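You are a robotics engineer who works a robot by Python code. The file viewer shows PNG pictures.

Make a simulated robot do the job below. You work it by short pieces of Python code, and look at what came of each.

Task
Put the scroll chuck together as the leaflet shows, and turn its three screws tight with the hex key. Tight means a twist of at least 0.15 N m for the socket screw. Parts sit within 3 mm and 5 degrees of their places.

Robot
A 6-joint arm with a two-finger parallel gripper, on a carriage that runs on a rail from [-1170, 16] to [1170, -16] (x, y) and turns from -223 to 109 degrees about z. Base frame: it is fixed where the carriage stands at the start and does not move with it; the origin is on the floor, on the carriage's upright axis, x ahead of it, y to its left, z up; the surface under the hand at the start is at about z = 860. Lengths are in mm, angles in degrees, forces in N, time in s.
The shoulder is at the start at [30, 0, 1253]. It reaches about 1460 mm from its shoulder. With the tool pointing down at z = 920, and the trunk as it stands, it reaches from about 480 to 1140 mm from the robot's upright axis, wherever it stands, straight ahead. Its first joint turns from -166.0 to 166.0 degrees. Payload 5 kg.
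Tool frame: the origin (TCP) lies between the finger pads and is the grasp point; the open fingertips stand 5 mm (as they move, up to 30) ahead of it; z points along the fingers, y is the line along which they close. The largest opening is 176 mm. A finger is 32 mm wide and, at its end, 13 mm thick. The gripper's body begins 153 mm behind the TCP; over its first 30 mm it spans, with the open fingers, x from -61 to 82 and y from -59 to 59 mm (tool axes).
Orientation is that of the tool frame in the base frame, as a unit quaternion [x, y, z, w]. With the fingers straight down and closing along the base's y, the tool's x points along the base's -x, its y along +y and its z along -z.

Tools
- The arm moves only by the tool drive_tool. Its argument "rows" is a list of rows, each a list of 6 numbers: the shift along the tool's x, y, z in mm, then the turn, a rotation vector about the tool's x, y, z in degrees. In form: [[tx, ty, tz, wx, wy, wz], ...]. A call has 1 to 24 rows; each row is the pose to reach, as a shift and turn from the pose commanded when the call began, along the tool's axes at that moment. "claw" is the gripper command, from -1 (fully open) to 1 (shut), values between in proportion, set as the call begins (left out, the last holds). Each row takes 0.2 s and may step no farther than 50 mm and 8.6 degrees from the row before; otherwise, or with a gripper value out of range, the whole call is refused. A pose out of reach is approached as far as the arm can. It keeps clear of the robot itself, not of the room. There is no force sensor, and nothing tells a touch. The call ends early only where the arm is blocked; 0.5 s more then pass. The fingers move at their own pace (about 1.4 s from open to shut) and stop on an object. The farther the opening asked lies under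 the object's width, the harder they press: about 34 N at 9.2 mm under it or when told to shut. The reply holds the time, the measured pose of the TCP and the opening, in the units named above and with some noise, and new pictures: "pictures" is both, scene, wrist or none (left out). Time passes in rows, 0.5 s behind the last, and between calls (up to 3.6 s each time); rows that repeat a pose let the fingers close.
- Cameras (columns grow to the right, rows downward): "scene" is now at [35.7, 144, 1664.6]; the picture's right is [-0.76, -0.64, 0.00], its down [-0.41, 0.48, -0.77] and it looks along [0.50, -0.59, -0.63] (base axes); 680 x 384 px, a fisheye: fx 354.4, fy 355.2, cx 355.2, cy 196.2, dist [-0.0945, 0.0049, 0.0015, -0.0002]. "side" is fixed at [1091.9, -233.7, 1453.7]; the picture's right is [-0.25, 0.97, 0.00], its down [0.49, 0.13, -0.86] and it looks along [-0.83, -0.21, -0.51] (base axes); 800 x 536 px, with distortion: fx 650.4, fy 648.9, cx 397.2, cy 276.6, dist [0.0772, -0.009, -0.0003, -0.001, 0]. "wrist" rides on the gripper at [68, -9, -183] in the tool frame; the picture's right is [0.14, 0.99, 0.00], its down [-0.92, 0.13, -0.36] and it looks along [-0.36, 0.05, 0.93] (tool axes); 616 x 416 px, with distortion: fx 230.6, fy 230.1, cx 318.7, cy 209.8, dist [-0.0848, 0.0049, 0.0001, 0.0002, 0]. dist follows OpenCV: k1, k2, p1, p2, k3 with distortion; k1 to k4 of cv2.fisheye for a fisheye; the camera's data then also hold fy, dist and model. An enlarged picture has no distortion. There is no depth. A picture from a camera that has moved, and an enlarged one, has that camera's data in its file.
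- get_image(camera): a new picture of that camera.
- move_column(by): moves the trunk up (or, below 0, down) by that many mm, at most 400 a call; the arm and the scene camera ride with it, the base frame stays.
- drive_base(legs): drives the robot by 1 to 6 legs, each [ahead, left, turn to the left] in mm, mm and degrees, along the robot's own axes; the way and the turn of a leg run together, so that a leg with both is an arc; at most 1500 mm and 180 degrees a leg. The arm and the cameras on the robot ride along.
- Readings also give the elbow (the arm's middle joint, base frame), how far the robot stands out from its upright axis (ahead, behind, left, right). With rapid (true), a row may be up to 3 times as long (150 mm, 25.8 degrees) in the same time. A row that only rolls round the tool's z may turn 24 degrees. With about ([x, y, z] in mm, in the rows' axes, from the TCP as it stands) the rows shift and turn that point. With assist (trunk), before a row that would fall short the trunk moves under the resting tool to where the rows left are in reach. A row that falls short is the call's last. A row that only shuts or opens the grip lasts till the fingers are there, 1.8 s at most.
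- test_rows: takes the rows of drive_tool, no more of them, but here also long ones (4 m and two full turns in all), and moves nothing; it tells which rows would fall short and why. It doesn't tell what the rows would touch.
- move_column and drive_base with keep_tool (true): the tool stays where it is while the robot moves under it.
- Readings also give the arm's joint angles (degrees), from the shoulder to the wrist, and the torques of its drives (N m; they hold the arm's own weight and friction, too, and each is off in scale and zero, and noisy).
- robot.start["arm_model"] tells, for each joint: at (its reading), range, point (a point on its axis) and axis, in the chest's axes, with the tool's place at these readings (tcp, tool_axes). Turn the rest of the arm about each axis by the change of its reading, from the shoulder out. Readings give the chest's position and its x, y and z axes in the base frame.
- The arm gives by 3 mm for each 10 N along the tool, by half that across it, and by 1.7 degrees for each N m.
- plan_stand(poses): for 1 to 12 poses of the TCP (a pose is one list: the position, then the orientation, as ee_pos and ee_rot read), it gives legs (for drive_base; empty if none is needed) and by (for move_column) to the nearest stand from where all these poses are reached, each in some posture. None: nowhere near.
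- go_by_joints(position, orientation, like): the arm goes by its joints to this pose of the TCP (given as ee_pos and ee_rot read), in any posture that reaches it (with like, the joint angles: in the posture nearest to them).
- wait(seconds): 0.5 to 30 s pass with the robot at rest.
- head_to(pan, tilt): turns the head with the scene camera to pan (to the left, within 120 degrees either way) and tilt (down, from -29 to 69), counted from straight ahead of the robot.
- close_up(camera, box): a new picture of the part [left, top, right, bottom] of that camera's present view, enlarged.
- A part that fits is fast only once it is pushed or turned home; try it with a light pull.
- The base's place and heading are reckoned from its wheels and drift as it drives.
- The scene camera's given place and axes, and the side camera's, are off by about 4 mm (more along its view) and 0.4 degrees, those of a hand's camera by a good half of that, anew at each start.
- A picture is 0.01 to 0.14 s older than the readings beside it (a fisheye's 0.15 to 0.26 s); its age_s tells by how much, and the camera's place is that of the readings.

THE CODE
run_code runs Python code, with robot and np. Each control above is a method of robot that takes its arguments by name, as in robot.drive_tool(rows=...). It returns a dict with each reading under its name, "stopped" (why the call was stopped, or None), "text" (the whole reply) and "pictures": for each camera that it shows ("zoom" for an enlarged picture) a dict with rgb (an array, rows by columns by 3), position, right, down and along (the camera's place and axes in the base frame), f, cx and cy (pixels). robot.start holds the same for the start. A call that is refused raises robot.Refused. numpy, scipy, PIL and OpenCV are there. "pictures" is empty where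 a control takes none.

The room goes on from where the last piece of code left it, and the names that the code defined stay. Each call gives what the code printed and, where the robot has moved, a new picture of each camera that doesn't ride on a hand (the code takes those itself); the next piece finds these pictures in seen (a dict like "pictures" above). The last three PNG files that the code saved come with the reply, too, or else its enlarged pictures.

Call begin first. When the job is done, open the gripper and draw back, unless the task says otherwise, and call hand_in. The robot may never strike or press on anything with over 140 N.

Request:
begin()

```text
The code runs in /workdir/runs/start0.
clock: 0.0
ee_pos: [-112.2, -639.5, 1150.6]
ee_rot: [0.0, 1.0, -0.001, 0.0]
finger_gap: 176.0
joint angles: [102.6, 25.7, 0.0, 115.0, 0.0, 39.3, -102.6]
joint torques: [2.38, -45.6, 2.14, -14.17, -0.03, -1.02, -0.14]
elbow: [-39.3, -313.6, 1820.0]
trunk travel left (down, up): [-220.0, 130.0]
robot x, y, heading: [-1.8, 1.9, 0.2]
stands out: [1402.0, 1402.0, 349.0, 759.0]
chest position: [0.7, 0.1, 1253.1]
chest axes: [[1.0, 0.0, 0.0], [0.0, 1.0, 0.0], [0.0, 0.0, 1.0]]
head pan, tilt: [-49.9, 39.3]
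at 0 s; pictures: scene, side
```

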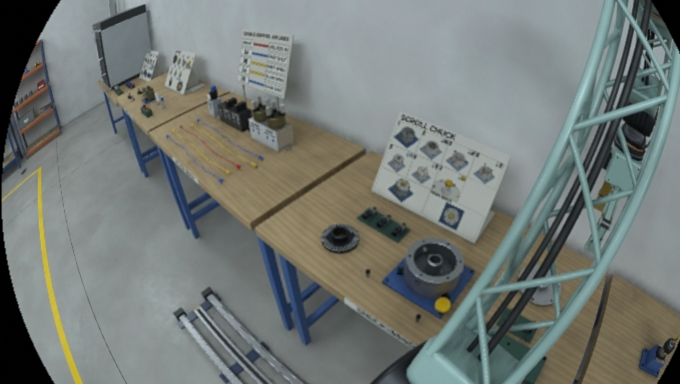

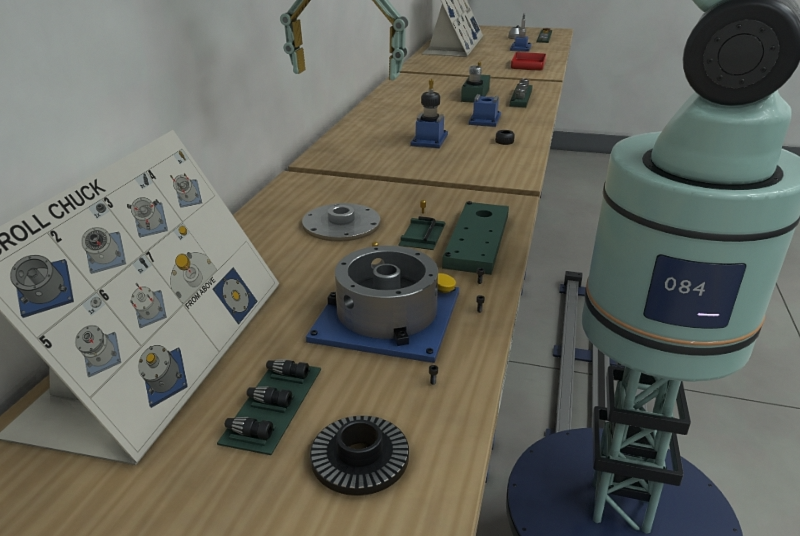

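```python
import json
from PIL import Image
print(robot.start.keys())
print(robot.start['arm_model'])
print(robot.start['text'])
def save(p,name):
    Image.fromarray(p['rgb']).save(name)
r=robot.close_up(camera='scene',box=[365,105,520,250]); save(r['pictures']['zoom'],'a.png'); print(r['pictures']['zoom']['rgb'].shape)
r=robot.close_up(camera='side',box=[0,120,290,470]); save(r['pictures']['zoom'],'b.png')
r=robot.get_image(camera='wrist'); save(r['pictures']['wrist'],'c.png')
print({k:v for k,v in r['pictures']['wrist'].items() if k!='rgb'})
```

```text
dict_keys(['stopped', 'text', 'clock', 'ee_pos', 'ee_rot', 'finger_gap', 'joint angles', 'joint torques', 'elbow', 'trunk travel left (down, up)', 'robot x, y, heading', 'stands out', 'chest position', 'chest axes', 'head pan, tilt', 'pictures', 'arm_model'])
{'at': [102.64, 25.68, 0.0, 115.03, -0.01, 39.29, -102.64], 'range': [[-164.0, 164.0], [-84.0, 118.0], [0.0, 0.0], [2.0, 147.0], [-164.0, 164.0], [-115.0, 115.0], [-172.0, 172.0]], 'point': [[30.0, 0.0, -178.0], [30.0, 0.0, 0.0], [11.5, -82.4, 175.6], [-40.5, -314.2, 566.0], [-68.9, -441.2, 478.0], [-113.3, -638.9, 230.4], [-113.3, -638.9, 160.4]], 'axis': [[0.0, 0.0, -1.0], [0.9758, -0.2188, 0.0], [0.0, 0.0, 0.0], [0.9758, -0.2188, 0.0], [-0.1386, -0.6179, -0.7739], [0.9758, -0.2188, -0.0001], [-0.0001, -0.0001, -1.0]], 'slides': [False, False, False, False, False, False, False], 'tcp': [-113.3, -638.9, -102.6], 'tool_axes': [[-1.0, 0.0, 0.0001], [0.0, 1.0, -0.0001], [-0.0001, -0.0001, -1.0]]}
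clock: 0.0
ee_pos: [-112.2, -639.5, 1150.6]
ee_rot: [0.0, 1.0, -0.001, 0.0]
finger_gap: 176.0
joint angles: [102.6, 25.7, 0.0, 115.0, 0.0, 39.3, -102.6]
joint torques: [2.38, -45.6, 2.14, -14.17, -0.03, -1.02, -0.14]
elbow: [-39.3, -313.6, 1820.0]
trunk travel left (down, up): [-220.0, 130.0]
robot x, y, heading: [-1.8, 1.9, 0.2]
stands out: [1402.0, 1402.0, 349.0, 759.0]
chest position: [0.7, 0.1, 1253.1]
chest axes: [[1.0, 0.0, 0.0], [0.0, 1.0, 0.0], [0.0, 0.0, 1.0]]
head pan, tilt: [-49.9, 39.3]
(680, 680, 3)
{'position': array([-180.3, -648.6, 1332.5]), 'right': array([-1.375e-01,  9.905e-01, -2.000e-04]), 'down': array([0.9236, 0.1282, 0.3613]), 'along': array([ 0.3579,  0.0495, -0.9325]), 'f': 230.6, 'cx': 318.7, 'cy': 209.8, 'fy': 230.1, 'dist': array([-0.0848,  0.0049,  0.0001,  0.0002,  0.    ]), 'model': 'radial', 'age_s': 0.033}
at 0 s; pictures: a.png, b.png, c.png
```

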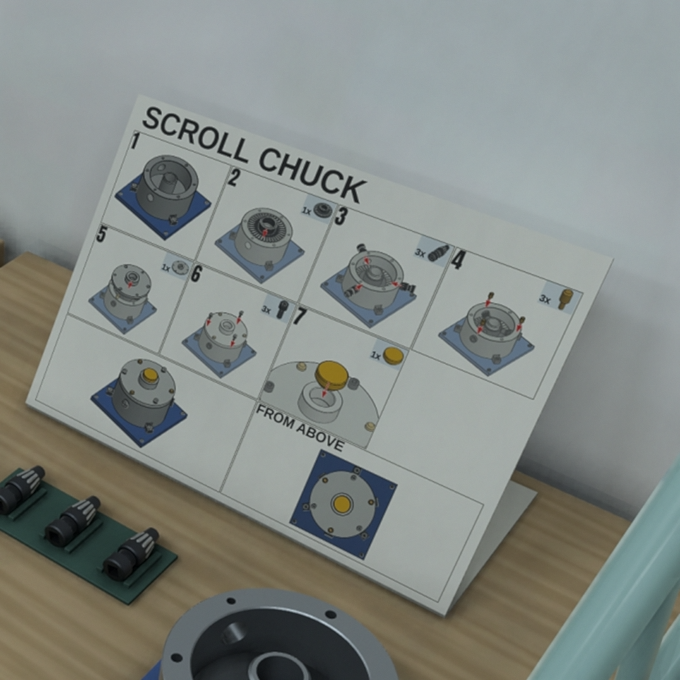

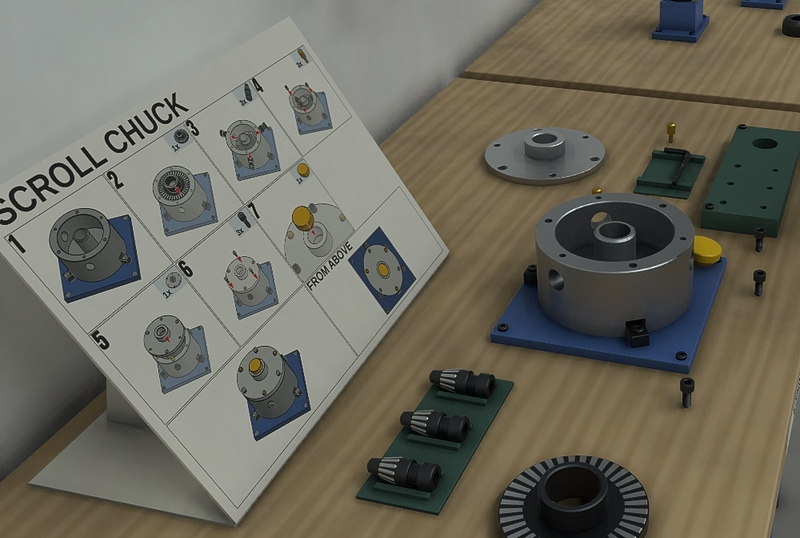

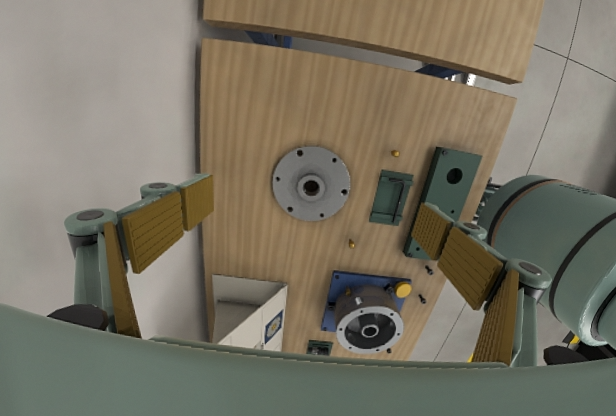

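```python
r=robot.close_up(camera='scene',box=[385,125,445,185]); save(r['pictures']['zoom'],'a.png')
r=robot.close_up(camera='scene',box=[435,140,500,205]); save(r['pictures']['zoom'],'b.png')
r=robot.close_up(camera='scene',box=[375,160,470,235]); save(r['pictures']['zoom'],'c.png')
```

```text
at 0 s; pictures: a.png, b.png, c.png
```

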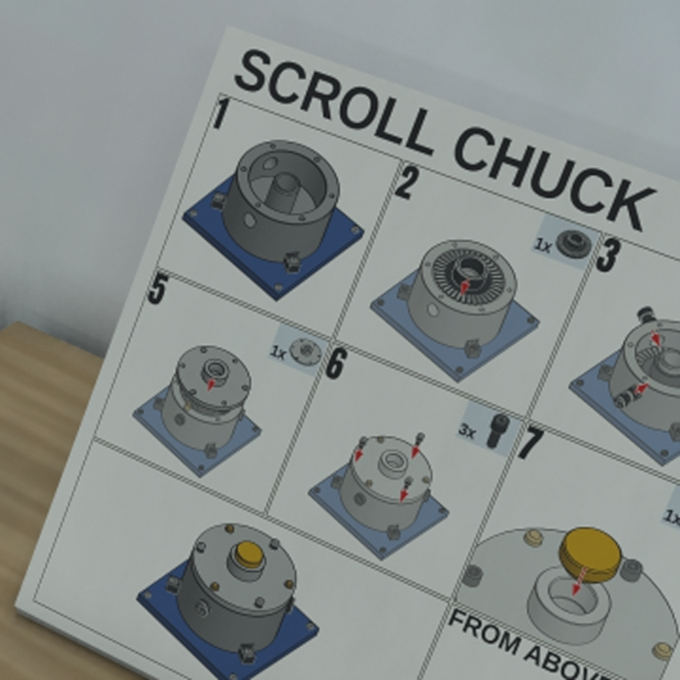

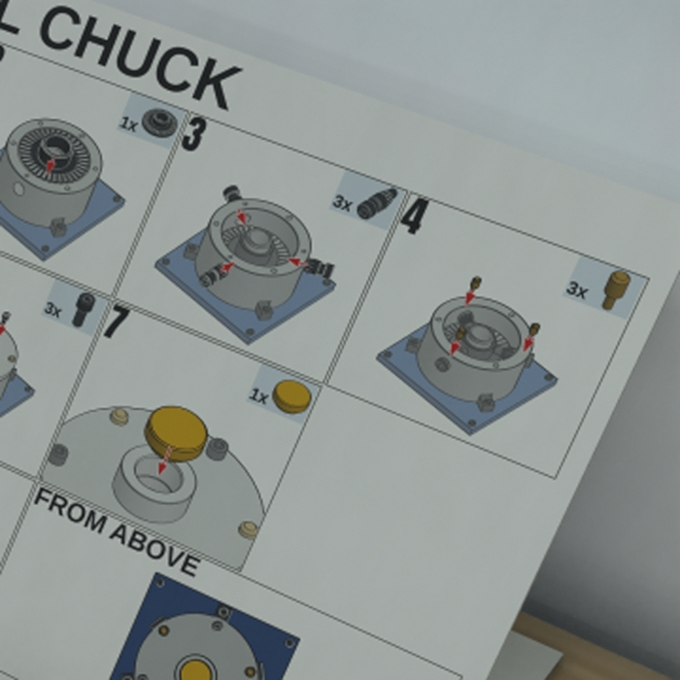

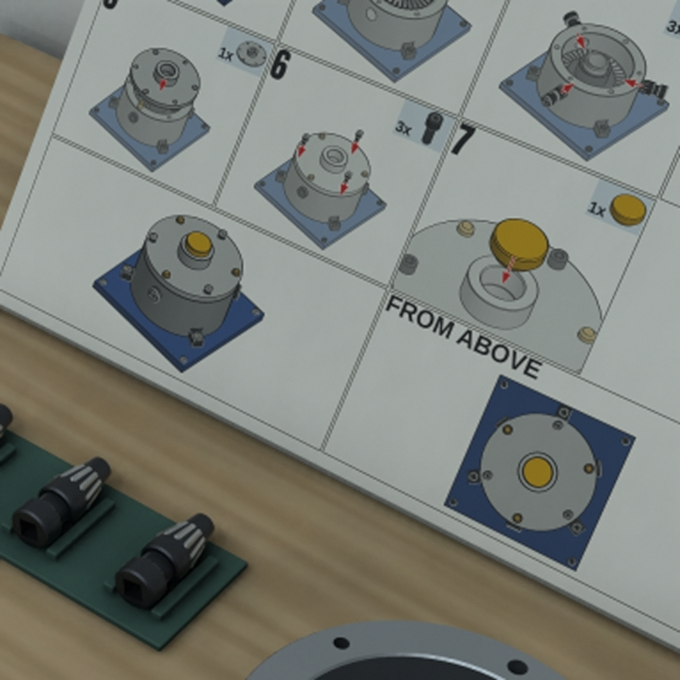

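```python
r=robot.close_up(camera='side',box=[290,220,500,370]); save(r['pictures']['zoom'],'a.png')
r=robot.close_up(camera='side',box=[200,345,450,505]); save(r['pictures']['zoom'],'b.png')
r=robot.close_up(camera='side',box=[290,180,520,290]); save(r['pictures']['zoom'],'c.png')
```

```text
at 0 s; pictures: a.png, b.png, c.png
```

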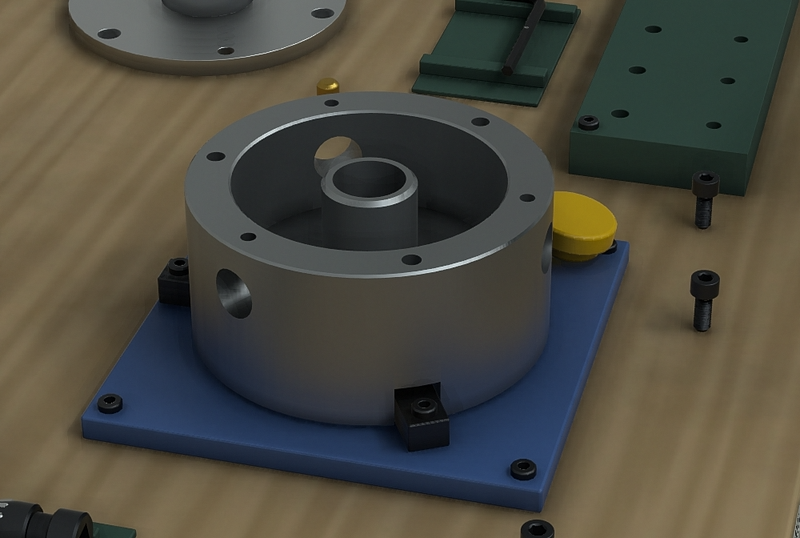

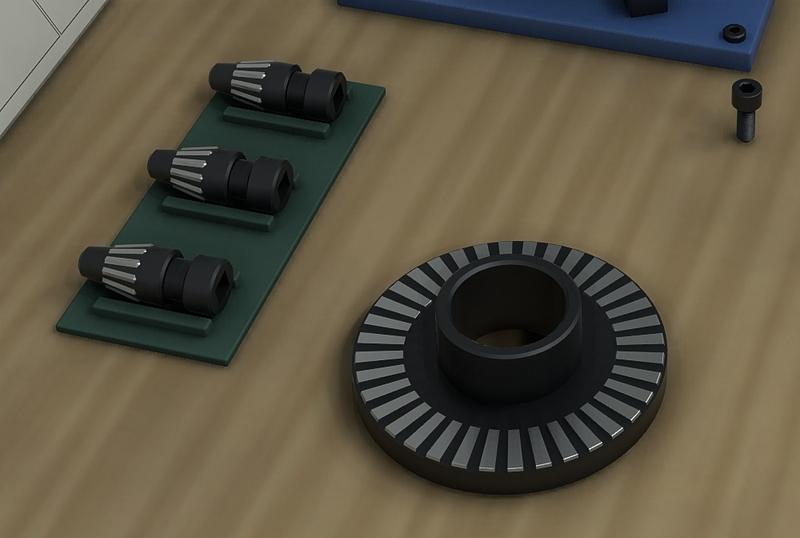

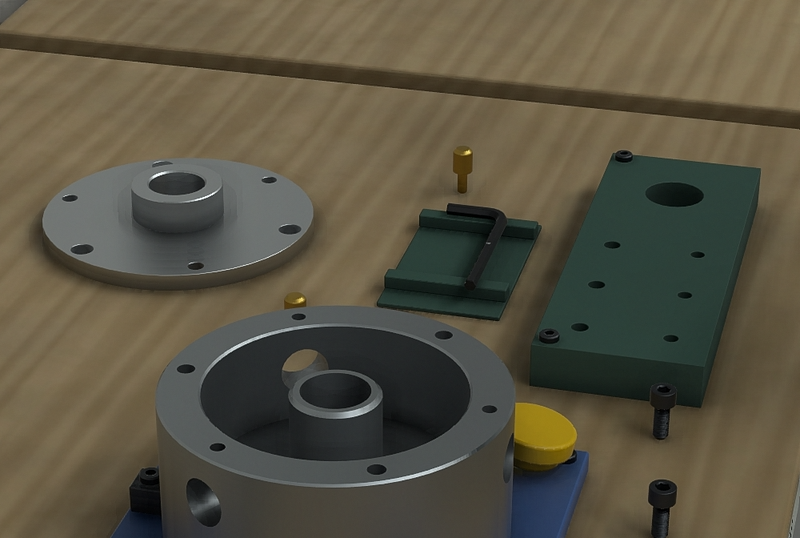

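```python
import time, cv2
from scipy.spatial.transform import Rotation as Rot
from PIL import ImageDraw
np.set_printoptions(precision=2,suppress=True,linewidth=160)
def ray(p,u,v):
    fx=p['f']; fy=p.get('fy',fx)
    K=np.array([[fx,0,p['cx']],[0,fy,p['cy']],[0,0,1.]])
    pt=np.array([[[u,v]]],float)
    if p.get('dist') is not None and np.any(p['dist']):
        if p.get('model')=='fisheye': x,y=cv2.fisheye.undistortPoints(pt,K,np.array(p['dist'],float))[0,0]
        else: x,y=cv2.undistortPointsIter(pt,K,np.array(p['dist'],float),None,None,(3,100,1e-9))[0,0]
    else: x,y=(u-p['cx'])/fx,(v-p['cy'])/fy
    d=x*np.array(p['right'])+y*np.array(p['down'])+np.array(p['along'])
    return np.array(p['position'],float),d/np.linalg.norm(d)
def proj(p,X):
    X=np.atleast_2d(np.array(X,float))-np.array(p['position'])
    c=np.stack([X@np.array(p['right']),X@np.array(p['down']),X@np.array(p['along'])],1)
    fx=p['f']; fy=p.get('fy',fx)
    K=np.array([[fx,0,p['cx']],[0,fy,p['cy']],[0,0,1.]])
    if p.get('dist') is not None and np.any(p['dist']):
        if p.get('model')=='fisheye': return cv2.fisheye.projectPoints(c[None],np.zeros(3),np.zeros(3),K,np.array(p['dist'],float))[0].reshape(-1,2)
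        return cv2.projectPoints(c,np.zeros(3),np.zeros(3),K,np.array(p['dist'],float))[0].reshape(-1,2)
    return np.stack([fx*c[:,0]/c[:,2]+p['cx'],fy*c[:,1]/c[:,2]+p['cy']],1)
def onz(p,u,v,z):
    o,d=ray(p,u,v); return o+d*(z-o[2])/d[2]
def tri(obs):
    A=np.zeros((3,3));b=np.zeros(3);rs=[]
    for p,u,v in obs:
        o,d=ray(p,u,v);M=np.eye(3)-np.outer(d,d);A+=M;b+=M@o;rs.append((o,M))
    X=np.linalg.solve(A,b)
    return X,np.array([np.linalg.norm(M@(X-o)) for o,M in rs])
S0=robot.start['pictures']['side'];C0=robot.start['pictures']['scene']
print({k:v for k,v in C0.items() if k!='rgb'})
z=r['pictures']['zoom'];print({k:v for k,v in z.items() if k!='rgb'})
W0=robot.get_image(camera='wrist')['pictures']['wrist']
for n,o in dict(boss=[(S0,387,269),(C0,435,259),(W0,370,331)],cover=[(S0,341,210),(W0,311,187)],cap=[(S0,446,280),(C0,443,303),(W0,403,290)],scroll=[(S0,360,435),(C0,340,233)],scr3=[(S0,433,368),(C0,367,271),(W0,389,351)],pin=[(S0,423,201),(W0,395,153)]).items():
    print(n,*tri(o))
print(onz(S0,246,428,875),onz(S0,288,368,875),onz(S0,481,297,885),onz(S0,480,272,885),onz(S0,430,228,870))
r=robot.close_up(camera='wrist',box=[260,120,500,370]); save(r['pictures']['zoom'],'a.png')
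```

```text
{'position': array([  35.7,  144. , 1664.6]), 'right': array([-0.76, -0.64,  0.  ]), 'down': array([-0.41,  0.48, -0.77]), 'along': array([ 0.5 , -0.59, -0.63]), 'f': 354.4, 'cx': 355.2, 'cy': 196.2, 'fy': 355.2, 'dist': array([-0.09,  0.  ,  0.  , -0.  ]), 'model': 'fisheye', 'age_s': 0.17}
{'position': array([1091.9, -233.7, 1453.7]), 'right': array([-0.25,  0.97,  0.  ]), 'down': array([ 0.49,  0.13, -0.86]), 'along': array([-0.83, -0.21, -0.51]), 'f': 2268.0, 'cx': 372.7, 'cy': 413.9, 'age_s': 0.077}
boss [ 257.96 -462.88  948.37] [5.41 5.65 5.86]
cover [ -57.55 -645.04  891.41] [1.99 1.99]
cap [ 174.25 -386.9   892.32] [6.18 5.73 6.82]
scroll [ 559.08 -409.78  902.92] [4.31 4.31]
scr3 [ 404.55 -357.3   886.85] [6.95 8.13 7.1 ]
pin [-146.34 -493.7   888.61] [3.06 3.06]
[ 551.19 -564.41  875.  ] [ 428.54 -559.69  875.  ] [ 192.54 -320.67  885.  ] [ 112.45 -333.48  885.  ] [ -64.02 -458.04  870.  ]
at 0 s; pictures: a.png
```

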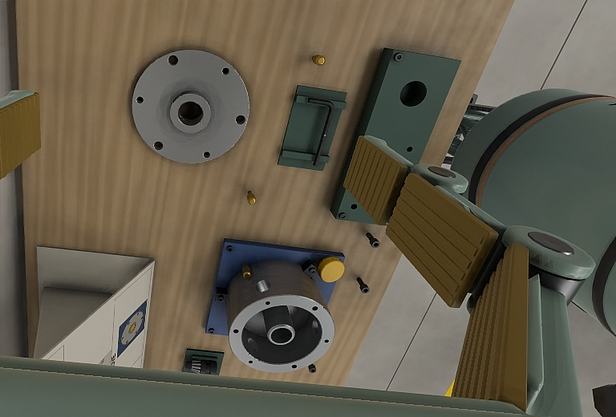

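```python
L=[]
for i in range(6):
    r=robot.wait(seconds=0.5); L.append(list(r['ee_pos'])+list(r['ee_rot'])+[r['finger_gap']]+list(r['joint angles'])+list(r['joint torques']))
np.set_printoptions(precision=3,suppress=True,linewidth=200)
print(np.array(L))
print(r['text'])
for i in range(4):
    r=robot.get_image(camera='wrist');p=r['pictures']['wrist'];print(r.keys() if i==0 else '',p['position'],p['right'].round(5).tolist(),p['along'].round(5).tolist())
print(r['text'])
print(robot.test_rows(rows=[[-370,180,0,0,0,0]])['text'])
```

```text
[[-112.3   -639.5   1150.7      0.       1.      -0.001    0.     176.     102.6     25.7      0.     115.       0.      39.3   -102.6      1.81   -44.38     1.84   -14.71    -0.06    -0.86
    -0.32 ]
 [-112.2   -639.5   1150.7      0.       1.      -0.001    0.     176.     102.6     25.7      0.     115.       0.      39.3   -102.6     -0.41   -45.29     2.01   -13.81    -0.03    -0.97
    -0.17 ]
 [-112.2   -639.5   1150.6      0.       1.      -0.001    0.     176.     102.6     25.7      0.     115.       0.      39.3   -102.6      0.71   -45.01     3.22   -14.84    -0.05    -1.08
    -0.21 ]
 [-112.2   -639.5   1150.6      0.       1.      -0.001    0.     176.     102.6     25.7      0.     115.       0.      39.3   -102.6      0.77   -45.86     0.68   -14.67    -0.05    -0.8
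    -0.18 ]
 [-112.2   -639.5   1150.6      0.       1.      -0.001    0.     176.     102.6     25.7      0.     115.       0.      39.3   -102.6      0.38   -45.72     0.63   -15.82     0.09    -0.87
    -0.21 ]
 [-112.2   -639.5   1150.6      0.       1.      -0.001    0.     176.     102.6     25.7      0.     115.       0.      39.3   -102.6      1.22   -44.62     1.86   -15.17    -0.04    -1.01
    -0.11 ]]
clock: 3.1
ee_pos: [-112.2, -639.5, 1150.6]
ee_rot: [0.0, 1.0, -0.001, 0.0]
finger_gap: 176.0
joint angles: [102.6, 25.7, 0.0, 115.0, 0.0, 39.3, -102.6]
joint torques: [1.22, -44.62, 1.86, -15.17, -0.04, -1.01, -0.11]
elbow: [-39.3, -313.6, 1820.0]
trunk travel left (down, up): [-220.0, 130.0]
robot x, y, heading: [-1.8, 1.9, 0.2]
stands out: [1402.0, 1402.0, 349.0, 759.0]
chest position: [0.7, 0.1, 1253.1]
chest axes: [[1.0, 0.0, 0.0], [0.0, 1.0, 0.0], [0.0, 0.0, 1.0]]
head pan, tilt: [-49.9, 39.3]
dict_keys(['stopped', 'text', 'taken', 'pictures']) [-180.3 -648.6 1332.5] [-0.1375, 0.9905, -0.0002] [0.3579, 0.0495, -0.9325]
 [-180.3 -648.6 1332.5] [-0.1375, 0.9905, -0.0002] [0.3579, 0.0495, -0.9325]
 [-180.3 -648.6 1332.5] [-0.1375, 0.9905, -0.0002] [0.3579, 0.0495, -0.9325]
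 [-180.3 -648.6 1332.5] [-0.1375, 0.9905, -0.0002] [0.3579, 0.0495, -0.9325]
taken
every row is in reach
at 3 s; pictures: scene, side
```

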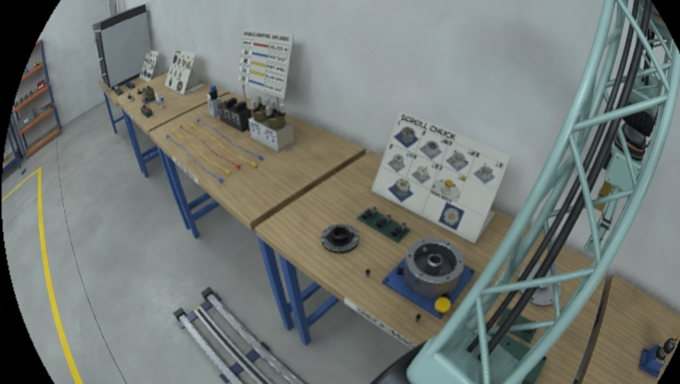

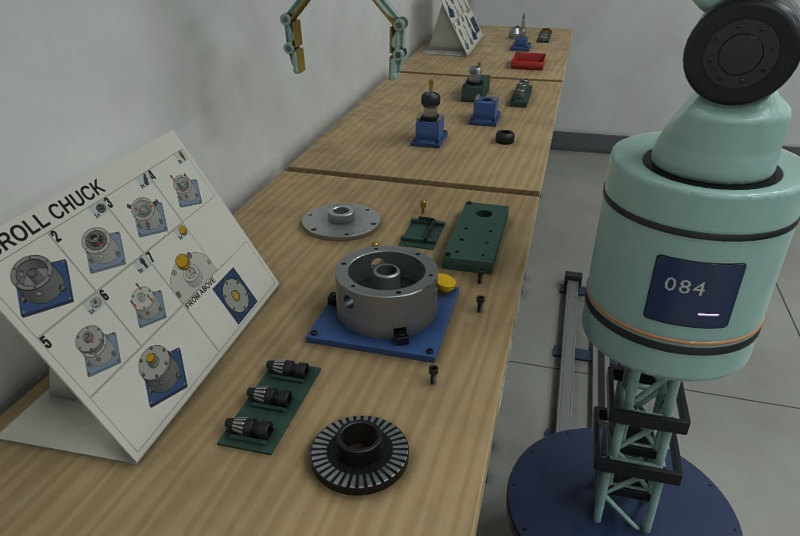

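```python
print('leaflet',tri([(S0,174,130),(C0,510,156)]),tri([(S0,137,461),(C0,372,190)]),tri([(S0,279,286),(C0,475,242)]))
R0=np.diag([-1.,1,-1])
def Rz(a): return Rot.from_euler('z',a,degrees=True).as_matrix()
def Rv(v): return Rot.from_rotvec(np.radians(np.array(v,float))).as_matrix()
def Rd(yaw): return Rz(yaw)@R0
class G: pass
g=G(); g.r=r=robot.wait(seconds=0.5)
g.P=np.array(r['ee_pos'],float); g.R=Rd(0); g.claw=-1
def meas(r=None):
    r=r or g.r
    return np.array(r['ee_pos'],float),Rot.from_quat(r['ee_rot']).as_matrix()
def stat(tag=''):
    P,R=meas(); r=g.r
    print(tag,'P',P.round(1),'err',(P-g.P).round(1),'rerr',np.degrees(Rot.from_matrix(R@g.R.T).as_rotvec()).round(2),'gap',r['finger_gap'],'q',r['joint angles'],'stop',r['stopped'])
def rowof(P,R,P0=None,R0_=None):
    P0=g.P if P0 is None else P0; R0_=g.R if R0_ is None else R0_
    return list(map(float,np.r_[R0_.T@(P-P0),np.degrees(Rot.from_matrix(R0_.T@R).as_rotvec())]))
def sync():
    g.r=robot.wait(seconds=0.5); g.P,g.R=meas()
def path(poses,claw=None,**kw):
    for i in range(0,len(poses),24):
        ch=poses[i:i+24]
        a=dict(rows=[rowof(P,R) for P,R in ch],**kw)
        if claw is not None: a['claw']=float(claw); g.claw=claw
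        g.r=robot.drive_tool(**a)
        if g.r['stopped']:
            print('STOPPED',g.r['text']); g.P,g.R=meas(); raise RuntimeError('stopped')
        g.P,g.R=np.array(ch[-1][0],float),ch[-1][1]
    return g.r
def interp(P0,R0_,P,R,step,rstep):
    w=Rot.from_matrix(R0_.T@R).as_rotvec()
    n=int(max(1,np.ceil(np.linalg.norm(P-P0)/step),np.ceil(np.degrees(np.linalg.norm(w))/rstep)))
    return [(P0+(P-P0)*k/n,R0_@Rot.from_rotvec(w*k/n).as_matrix()) for k in range(1,n+1)]
def mv(P=None,R=None,step=30,rstep=7,claw=None,hold=1):
    P=g.P.copy() if P is None else np.array(P,float); R=g.R if R is None else R
    return path(interp(g.P,g.R,P,R,step,rstep)+[(P,R)]*hold,claw)
def rel(d,**k): return mv(g.P+np.array(d,float),**k)
def grip(c,n=2): return path([(g.P,g.R)]*n,claw=c)
def test(P,R):
    return robot.test_rows(rows=[rowof(np.array(P,float),R)])['text']
def wz(box=None,name=None,cam='wrist'):
    if box is None: p=robot.get_image(camera=cam)['pictures'][cam]
    else: p=robot.close_up(camera=cam,box=[int(round(b)) for b in box])['pictures']['zoom']
    p['ee']=meas(); p['gap']=g.r['finger_gap']
    if name: save(p,name)
    return p
SZ=dict(wrist=(616,416),side=(800,536),scene=(680,384))
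def look(X,w=104,name=None,cam='wrist'):
    p=robot.get_image(camera=cam)['pictures'][cam]
    u,v=proj(p,X)[0]; W,H=SZ[cam]; h=w*H/W
    u=np.clip(u,w/2,W-w/2); v=np.clip(v,h/2,H-h/2)
    return wz([u-w/2,v-h/2,u+w/2,v+h/2],name,cam)
mv([0,-500,1150]); stat()
mv([258,-463,1100]); stat()
wz(None,'a.png'); look([258,-463,940],200,'b.png'); look(g.P,300,'c.png','side')
```

```text
leaflet (array([ 217.362, -810.163, 1131.066]), array([1.118, 1.118])) (array([ 633.123, -659.155,  878.23 ]), array([1.208, 1.208])) (array([ 217.46 , -665.493,  871.232]), array([2.525, 2.525]))
 P [   0.1 -499.7 1148.9] err [ 0.1  0.3 -1.1] rerr [-0.23  0.11  0.  ] gap 176.0 q [93.3, 16.1, 0.0, 133.6, -0.3, 30.2, -93.0] stop None
 P [ 255.1 -461.6 1098.1] err [-2.9  1.4 -1.9] rerr [ 0.    0.34 -0.11] gap 176.0 q [63.6, 21.4, 0.0, 134.2, -0.9, 24.5, -62.8] stop None
at 8 s; pictures: scene, side, a.png, b.png, c.png
```

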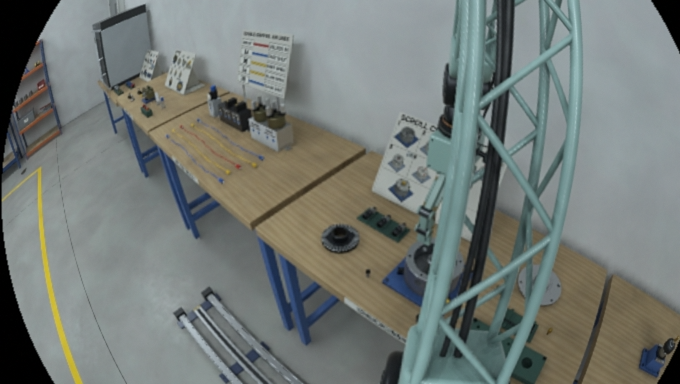

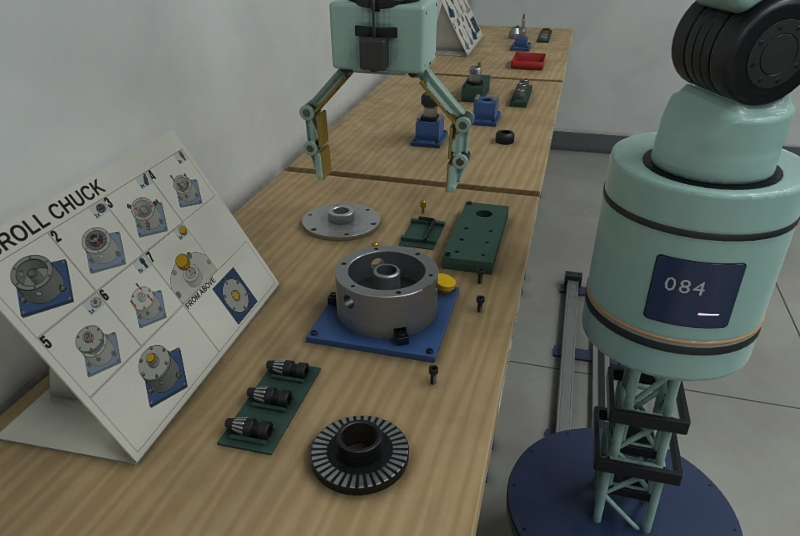

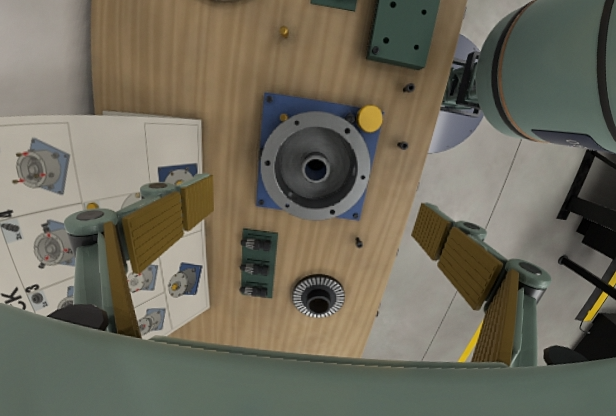

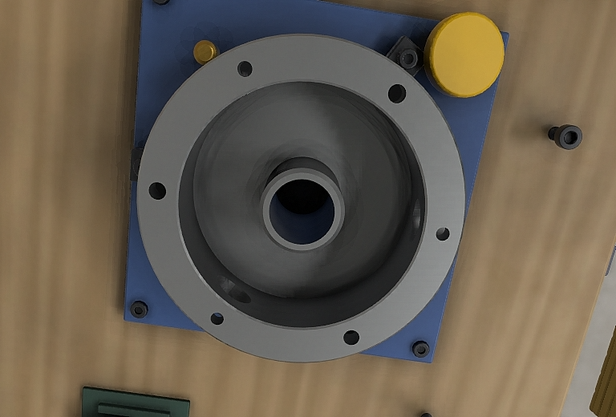

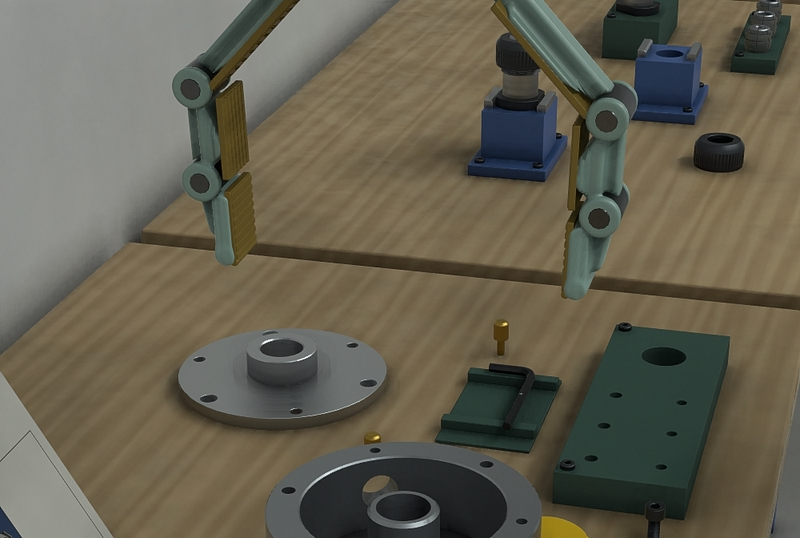

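```python
g.r=robot.wait(seconds=1); stat('wait')
mv(hold=2); stat('hold')
for d in ([10,0,0],[-10,0,0],[-10,0,0],[10,0,0],[0,0,10],[0,0,-10],[0,10,0],[0,-10,0]):
    rel(d); stat(str(d))
FG={}
for c in (-0.5,0,0.5,0.75,0.9,1):
    grip(c,3); stat(c)
    FG[c]=(look(g.P+[0,0,20],200,None,'side'),wz(None),look(g.P+[0,0,-20],200))
def sheet(ims,name,cols=3,sc=1.0):
    ims=[i['rgb'] if isinstance(i,dict) else i for i in ims]
    h=max(i.shape[0] for i in ims);w=max(i.shape[1] for i in ims);rows=-(-len(ims)//cols)
    o=np.zeros((rows*h,cols*w,3),np.uint8)
    for k,i in enumerate(ims): o[k//cols*h:k//cols*h+i.shape[0],k%cols*w:k%cols*w+i.shape[1]]=i
    if sc!=1: o=cv2.resize(o,None,fx=sc,fy=sc,interpolation=cv2.INTER_AREA if sc<1 else cv2.INTER_CUBIC)
    Image.fromarray(o).save(name)
sheet([FG[c][0] for c in FG],'a.png',3,0.6); sheet([FG[c][2] for c in FG],'b.png',3,0.8)
```

```text
wait P [ 255.2 -461.7 1098.2] err [-2.8  1.3 -1.8] rerr [0. 0. 0.] gap 176.0 q [63.9, 21.4, 0.0, 134.2, 0.0, 24.4, -63.9] stop None
hold P [ 255.3 -461.8 1098.2] err [-2.7  1.2 -1.8] rerr [0. 0. 0.] gap 176.0 q [63.9, 21.4, 0.0, 134.2, 0.0, 24.4, -63.9] stop None
[10, 0, 0] P [ 266.5 -461.4 1099.7] err [-1.5  1.6 -0.3] rerr [0.   0.11 0.  ] gap 176.0 q [62.8, 21.6, 0.0, 133.7, -0.3, 24.8, -62.5] stop None
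[-10, 0, 0] P [ 254.8 -462.6 1098.1] err [-3.2  0.4 -1.9] rerr [ 0.   -0.23 -0.11] gap 176.0 q [64.0, 21.4, 0.0, 134.2, 0.5, 24.4, -64.4] stop None
[-10, 0, 0] P [ 246.7 -462.4 1099.3] err [-1.3  0.6 -0.7] rerr [ 0.   -0.11 -0.11] gap 176.0 q [65.0, 21.2, 0.0, 134.6, 0.1, 24.2, -65.1] stop None
[10, 0, 0] P [ 256.9 -462.  1099.7] err [-1.1  1.  -0.3] rerr [0.   0.23 0.  ] gap 176.0 q [63.7, 21.4, 0.0, 134.1, -0.5, 24.6, -63.3] stop None
[0, 0, 10] P [ 256.5 -463.3 1109. ] err [-1.5 -0.3 -1. ] rerr [0. 0. 0.] gap 176.0 q [63.9, 20.5, 0.0, 133.7, 0.0, 25.8, -63.9] stop None
[0, 0, -10] P [ 255.8 -462.7 1100.8] err [-2.2  0.3  0.8] rerr [0. 0. 0.] gap 176.0 q [63.9, 21.3, 0.0, 134.1, 0.0, 24.6, -63.9] stop None
[0, 10, 0] P [ 255.8 -453.  1099.2] err [-2.2  0.  -0.8] rerr [-0.23  0.11 -0.11] gap 176.0 q [63.4, 20.8, 0.0, 135.3, -0.2, 23.8, -63.2] stop None
[0, -10, 0] P [ 256.6 -461.1 1099.2] err [-1.4  1.9 -0.8] rerr [0.11 0.   0.  ] gap 176.0 q [63.9, 21.4, 0.0, 134.1, 0.2, 24.6, -64.1] stop None
-0.5 P [ 257.4 -462.5 1099.6] err [-0.6  0.5 -0.4] rerr [0.11 0.   0.  ] gap 132.0 q [63.9, 21.4, 0.0, 134.1, 0.1, 24.7, -63.9] stop None
0 P [ 257.4 -462.5 1099.6] err [-0.6  0.5 -0.4] rerr [0.11 0.   0.  ] gap 88.2 q [63.9, 21.4, 0.0, 134.1, 0.1, 24.6, -64.0] stop None
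0.5 P [ 257.4 -462.5 1099.6] err [-0.6  0.5 -0.4] rerr [0.11 0.   0.  ] gap 43.8 q [63.9, 21.4, 0.0, 134.1, 0.1, 24.6, -64.0] stop None
0.75 P [ 257.4 -462.5 1099.6] err [-0.6  0.5 -0.4] rerr [0.11 0.   0.  ] gap 21.6 q [63.9, 21.4, 0.0, 134.1, 0.1, 24.7, -64.0] stop None
0.9 P [ 257.4 -462.5 1099.6] err [-0.6  0.5 -0.4] rerr [0.11 0.   0.  ] gap 9.2 q [63.9, 21.4, 0.0, 134.1, 0.1, 24.7, -64.0] stop None
1 P [ 257.4 -462.5 1099.6] err [-0.6  0.5 -0.4] rerr [0.11 0.   0.  ] gap 0.0 q [63.9, 21.4, 0.0, 134.1, 0.1, 24.7, -64.0] stop None
at 22 s; pictures: scene, side, a.png, b.png
```

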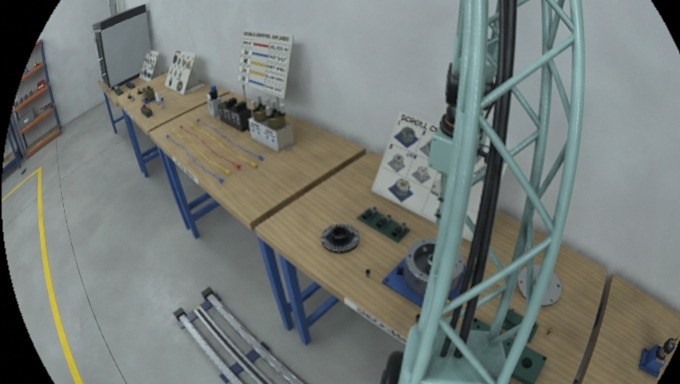

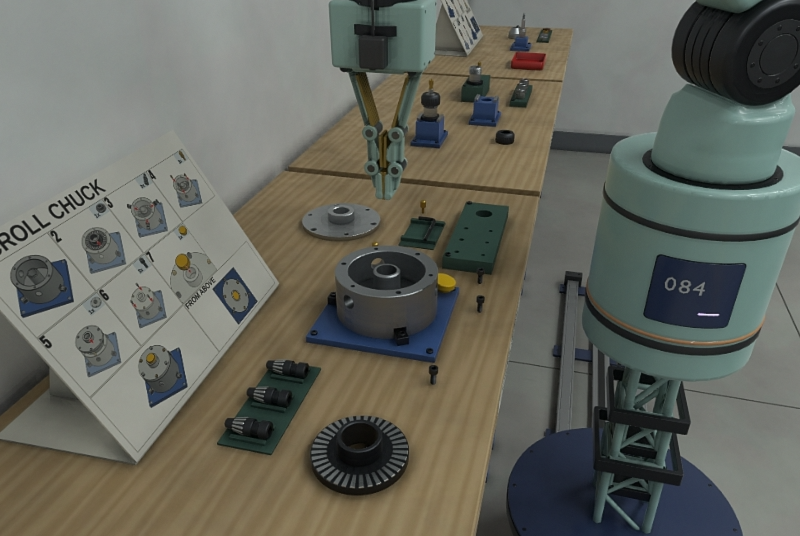

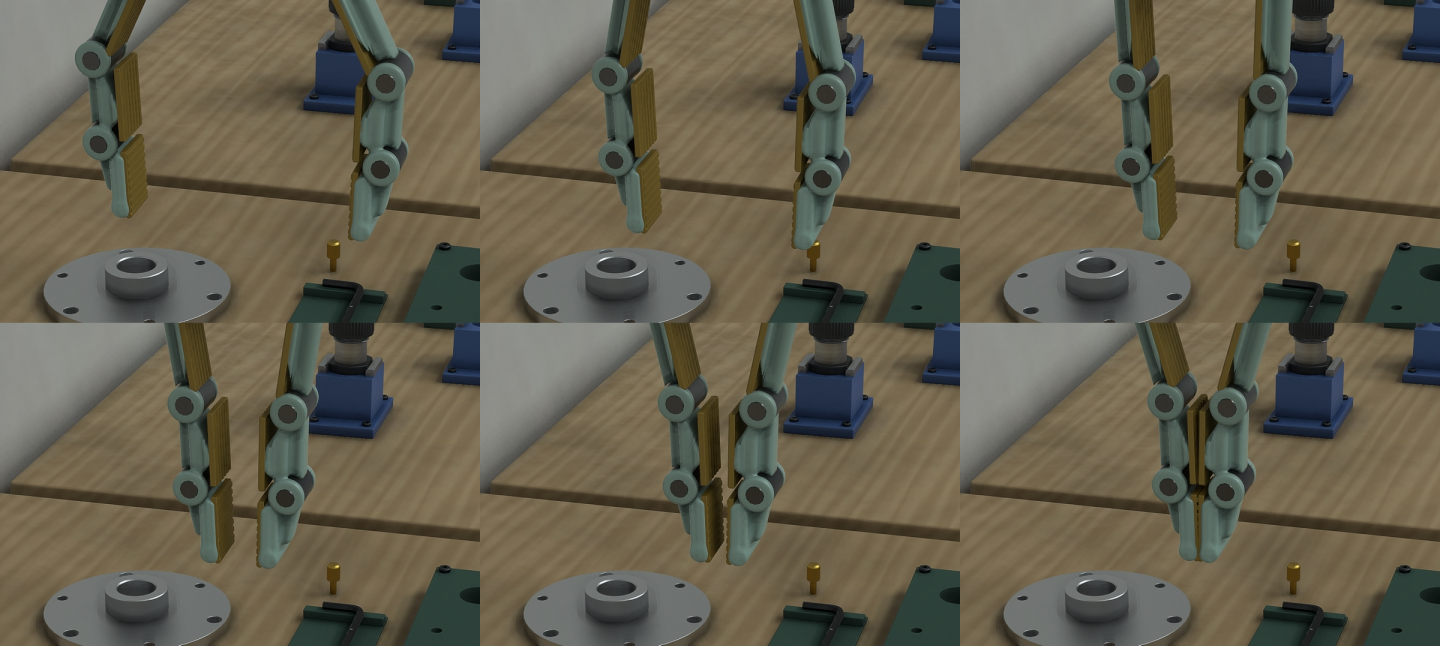

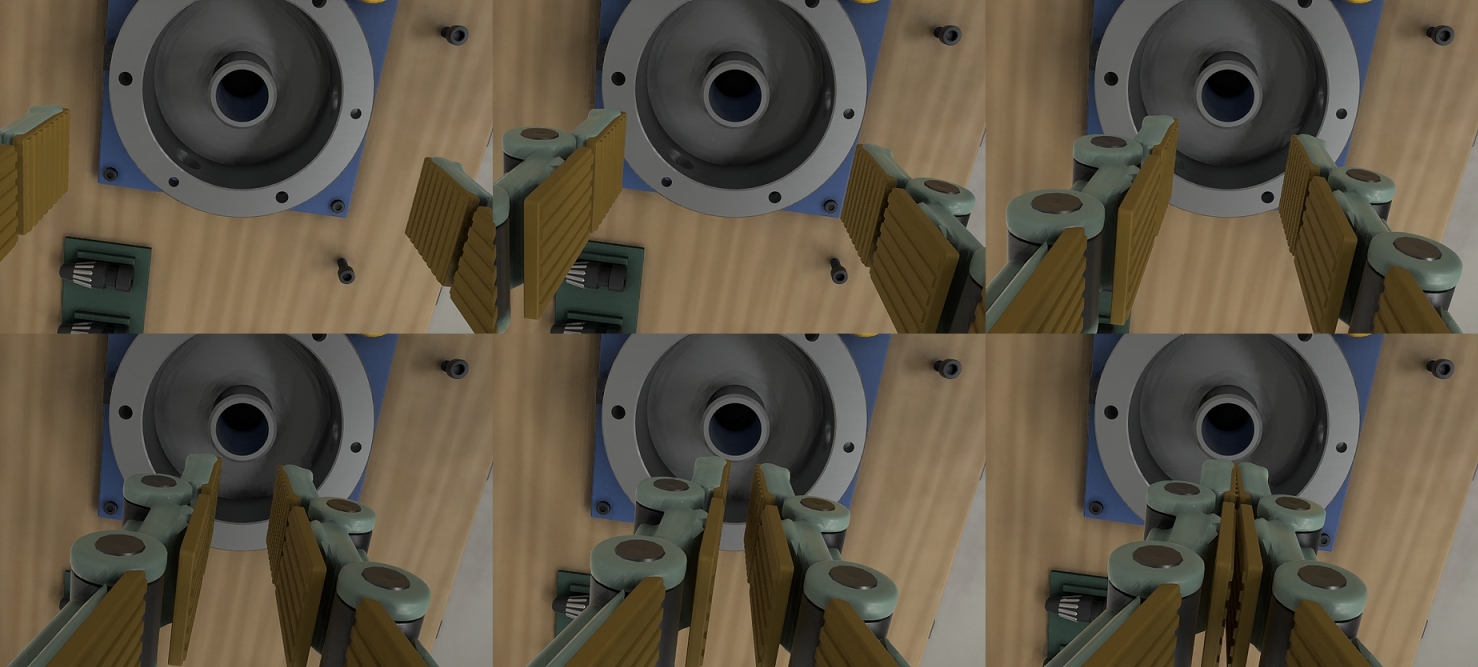

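```python
grip(-1,3)
CAL=[]
BC=np.array([258,-463,945.])
def settle(t=1.0): g.r=robot.wait(seconds=t)
t0=time.time()
for yaw,off,z in [(0,[0,0],1100),(0,[20,0],1020),(0,[90,0],1020),(85,[0,20],1020),(0,[30,-60],1050),(-90,[0,-20],1020),(-90,[0,-70],1100),(-180,[-20,0],1020),(-180,[40,-30],1120)]:
    mv([258+off[0],-463+off[1],z],Rd(yaw),rstep=8); settle(); stat(yaw)
    p=look(BC,150 if z>1090 else 200); p['yaw']=yaw; CAL.append(p)
print(time.time()-t0)
sheet(CAL,'a.png',3,0.9)
```

```text
0 P [ 257.4 -462.5 1099.6] err [-0.6  0.5 -0.4] rerr [0.11 0.   0.  ] gap 175.8 q [63.9, 21.4, 0.0, 134.1, 0.1, 24.6, -64.0] stop None
0 P [ 278.  -460.1 1020.7] err [0.  2.9 0.7] rerr [0.11 0.   0.  ] gap 175.8 q [61.8, 29.5, 0.0, 135.7, 0.1, 14.9, -61.9] stop None
0 P [ 346.  -461.8 1019.5] err [-2.   1.2 -0.5] rerr [0.11 0.   0.  ] gap 175.8 q [55.6, 30.9, 0.0, 131.2, 0.2, 17.9, -55.7] stop None
85 P [ 255.9 -443.2 1019.6] err [-2.1 -0.2 -0.4] rerr [ 0.01  0.32 -0.11] gap 175.8 q [62.8, 28.7, 0.0, 138.6, -1.2, 12.9, -146.6] stop None
0 P [ 286.4 -522.8 1049.2] err [-1.6  0.2 -0.8] rerr [0.11 0.11 0.11] gap 175.8 q [63.8, 29.3, 0.0, 127.6, 0.0, 23.3, -64.0] stop None
-90 P [ 256.3 -483.1 1019.2] err [-1.7 -0.1 -0.8] rerr [-0.16 -0.16 -0.  ] gap 175.8 q [64.8, 29.9, 0.0, 134.6, 0.0, 15.3, 25.2] stop None
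-90 P [ 256.6 -532.9 1098.8] err [-1.4  0.1 -1.2] rerr [-0.16 -0.16 -0.  ] gap 175.8 q [67.0, 24.8, 0.0, 126.7, 0.0, 28.3, 23.1] stop None
-180 P [ 237.  -461.8 1018.4] err [-1.   1.2 -1.6] rerr [-0.23 -0.11 -0.  ] gap 175.8 q [65.9, 28.9, 0.0, 137.7, 0.0, 13.2, 114.1] stop None
-180 P [ 296.2 -492.2 1119.2] err [-1.8  0.8 -0.8] rerr [-0.11 -0.11 -0.  ] gap 175.8 q [61.5, 22.1, 0.0, 128.1, -0.1, 29.6, 118.5] stop None
30.405625343322754
at 50 s; pictures: scene, side, a.png
```

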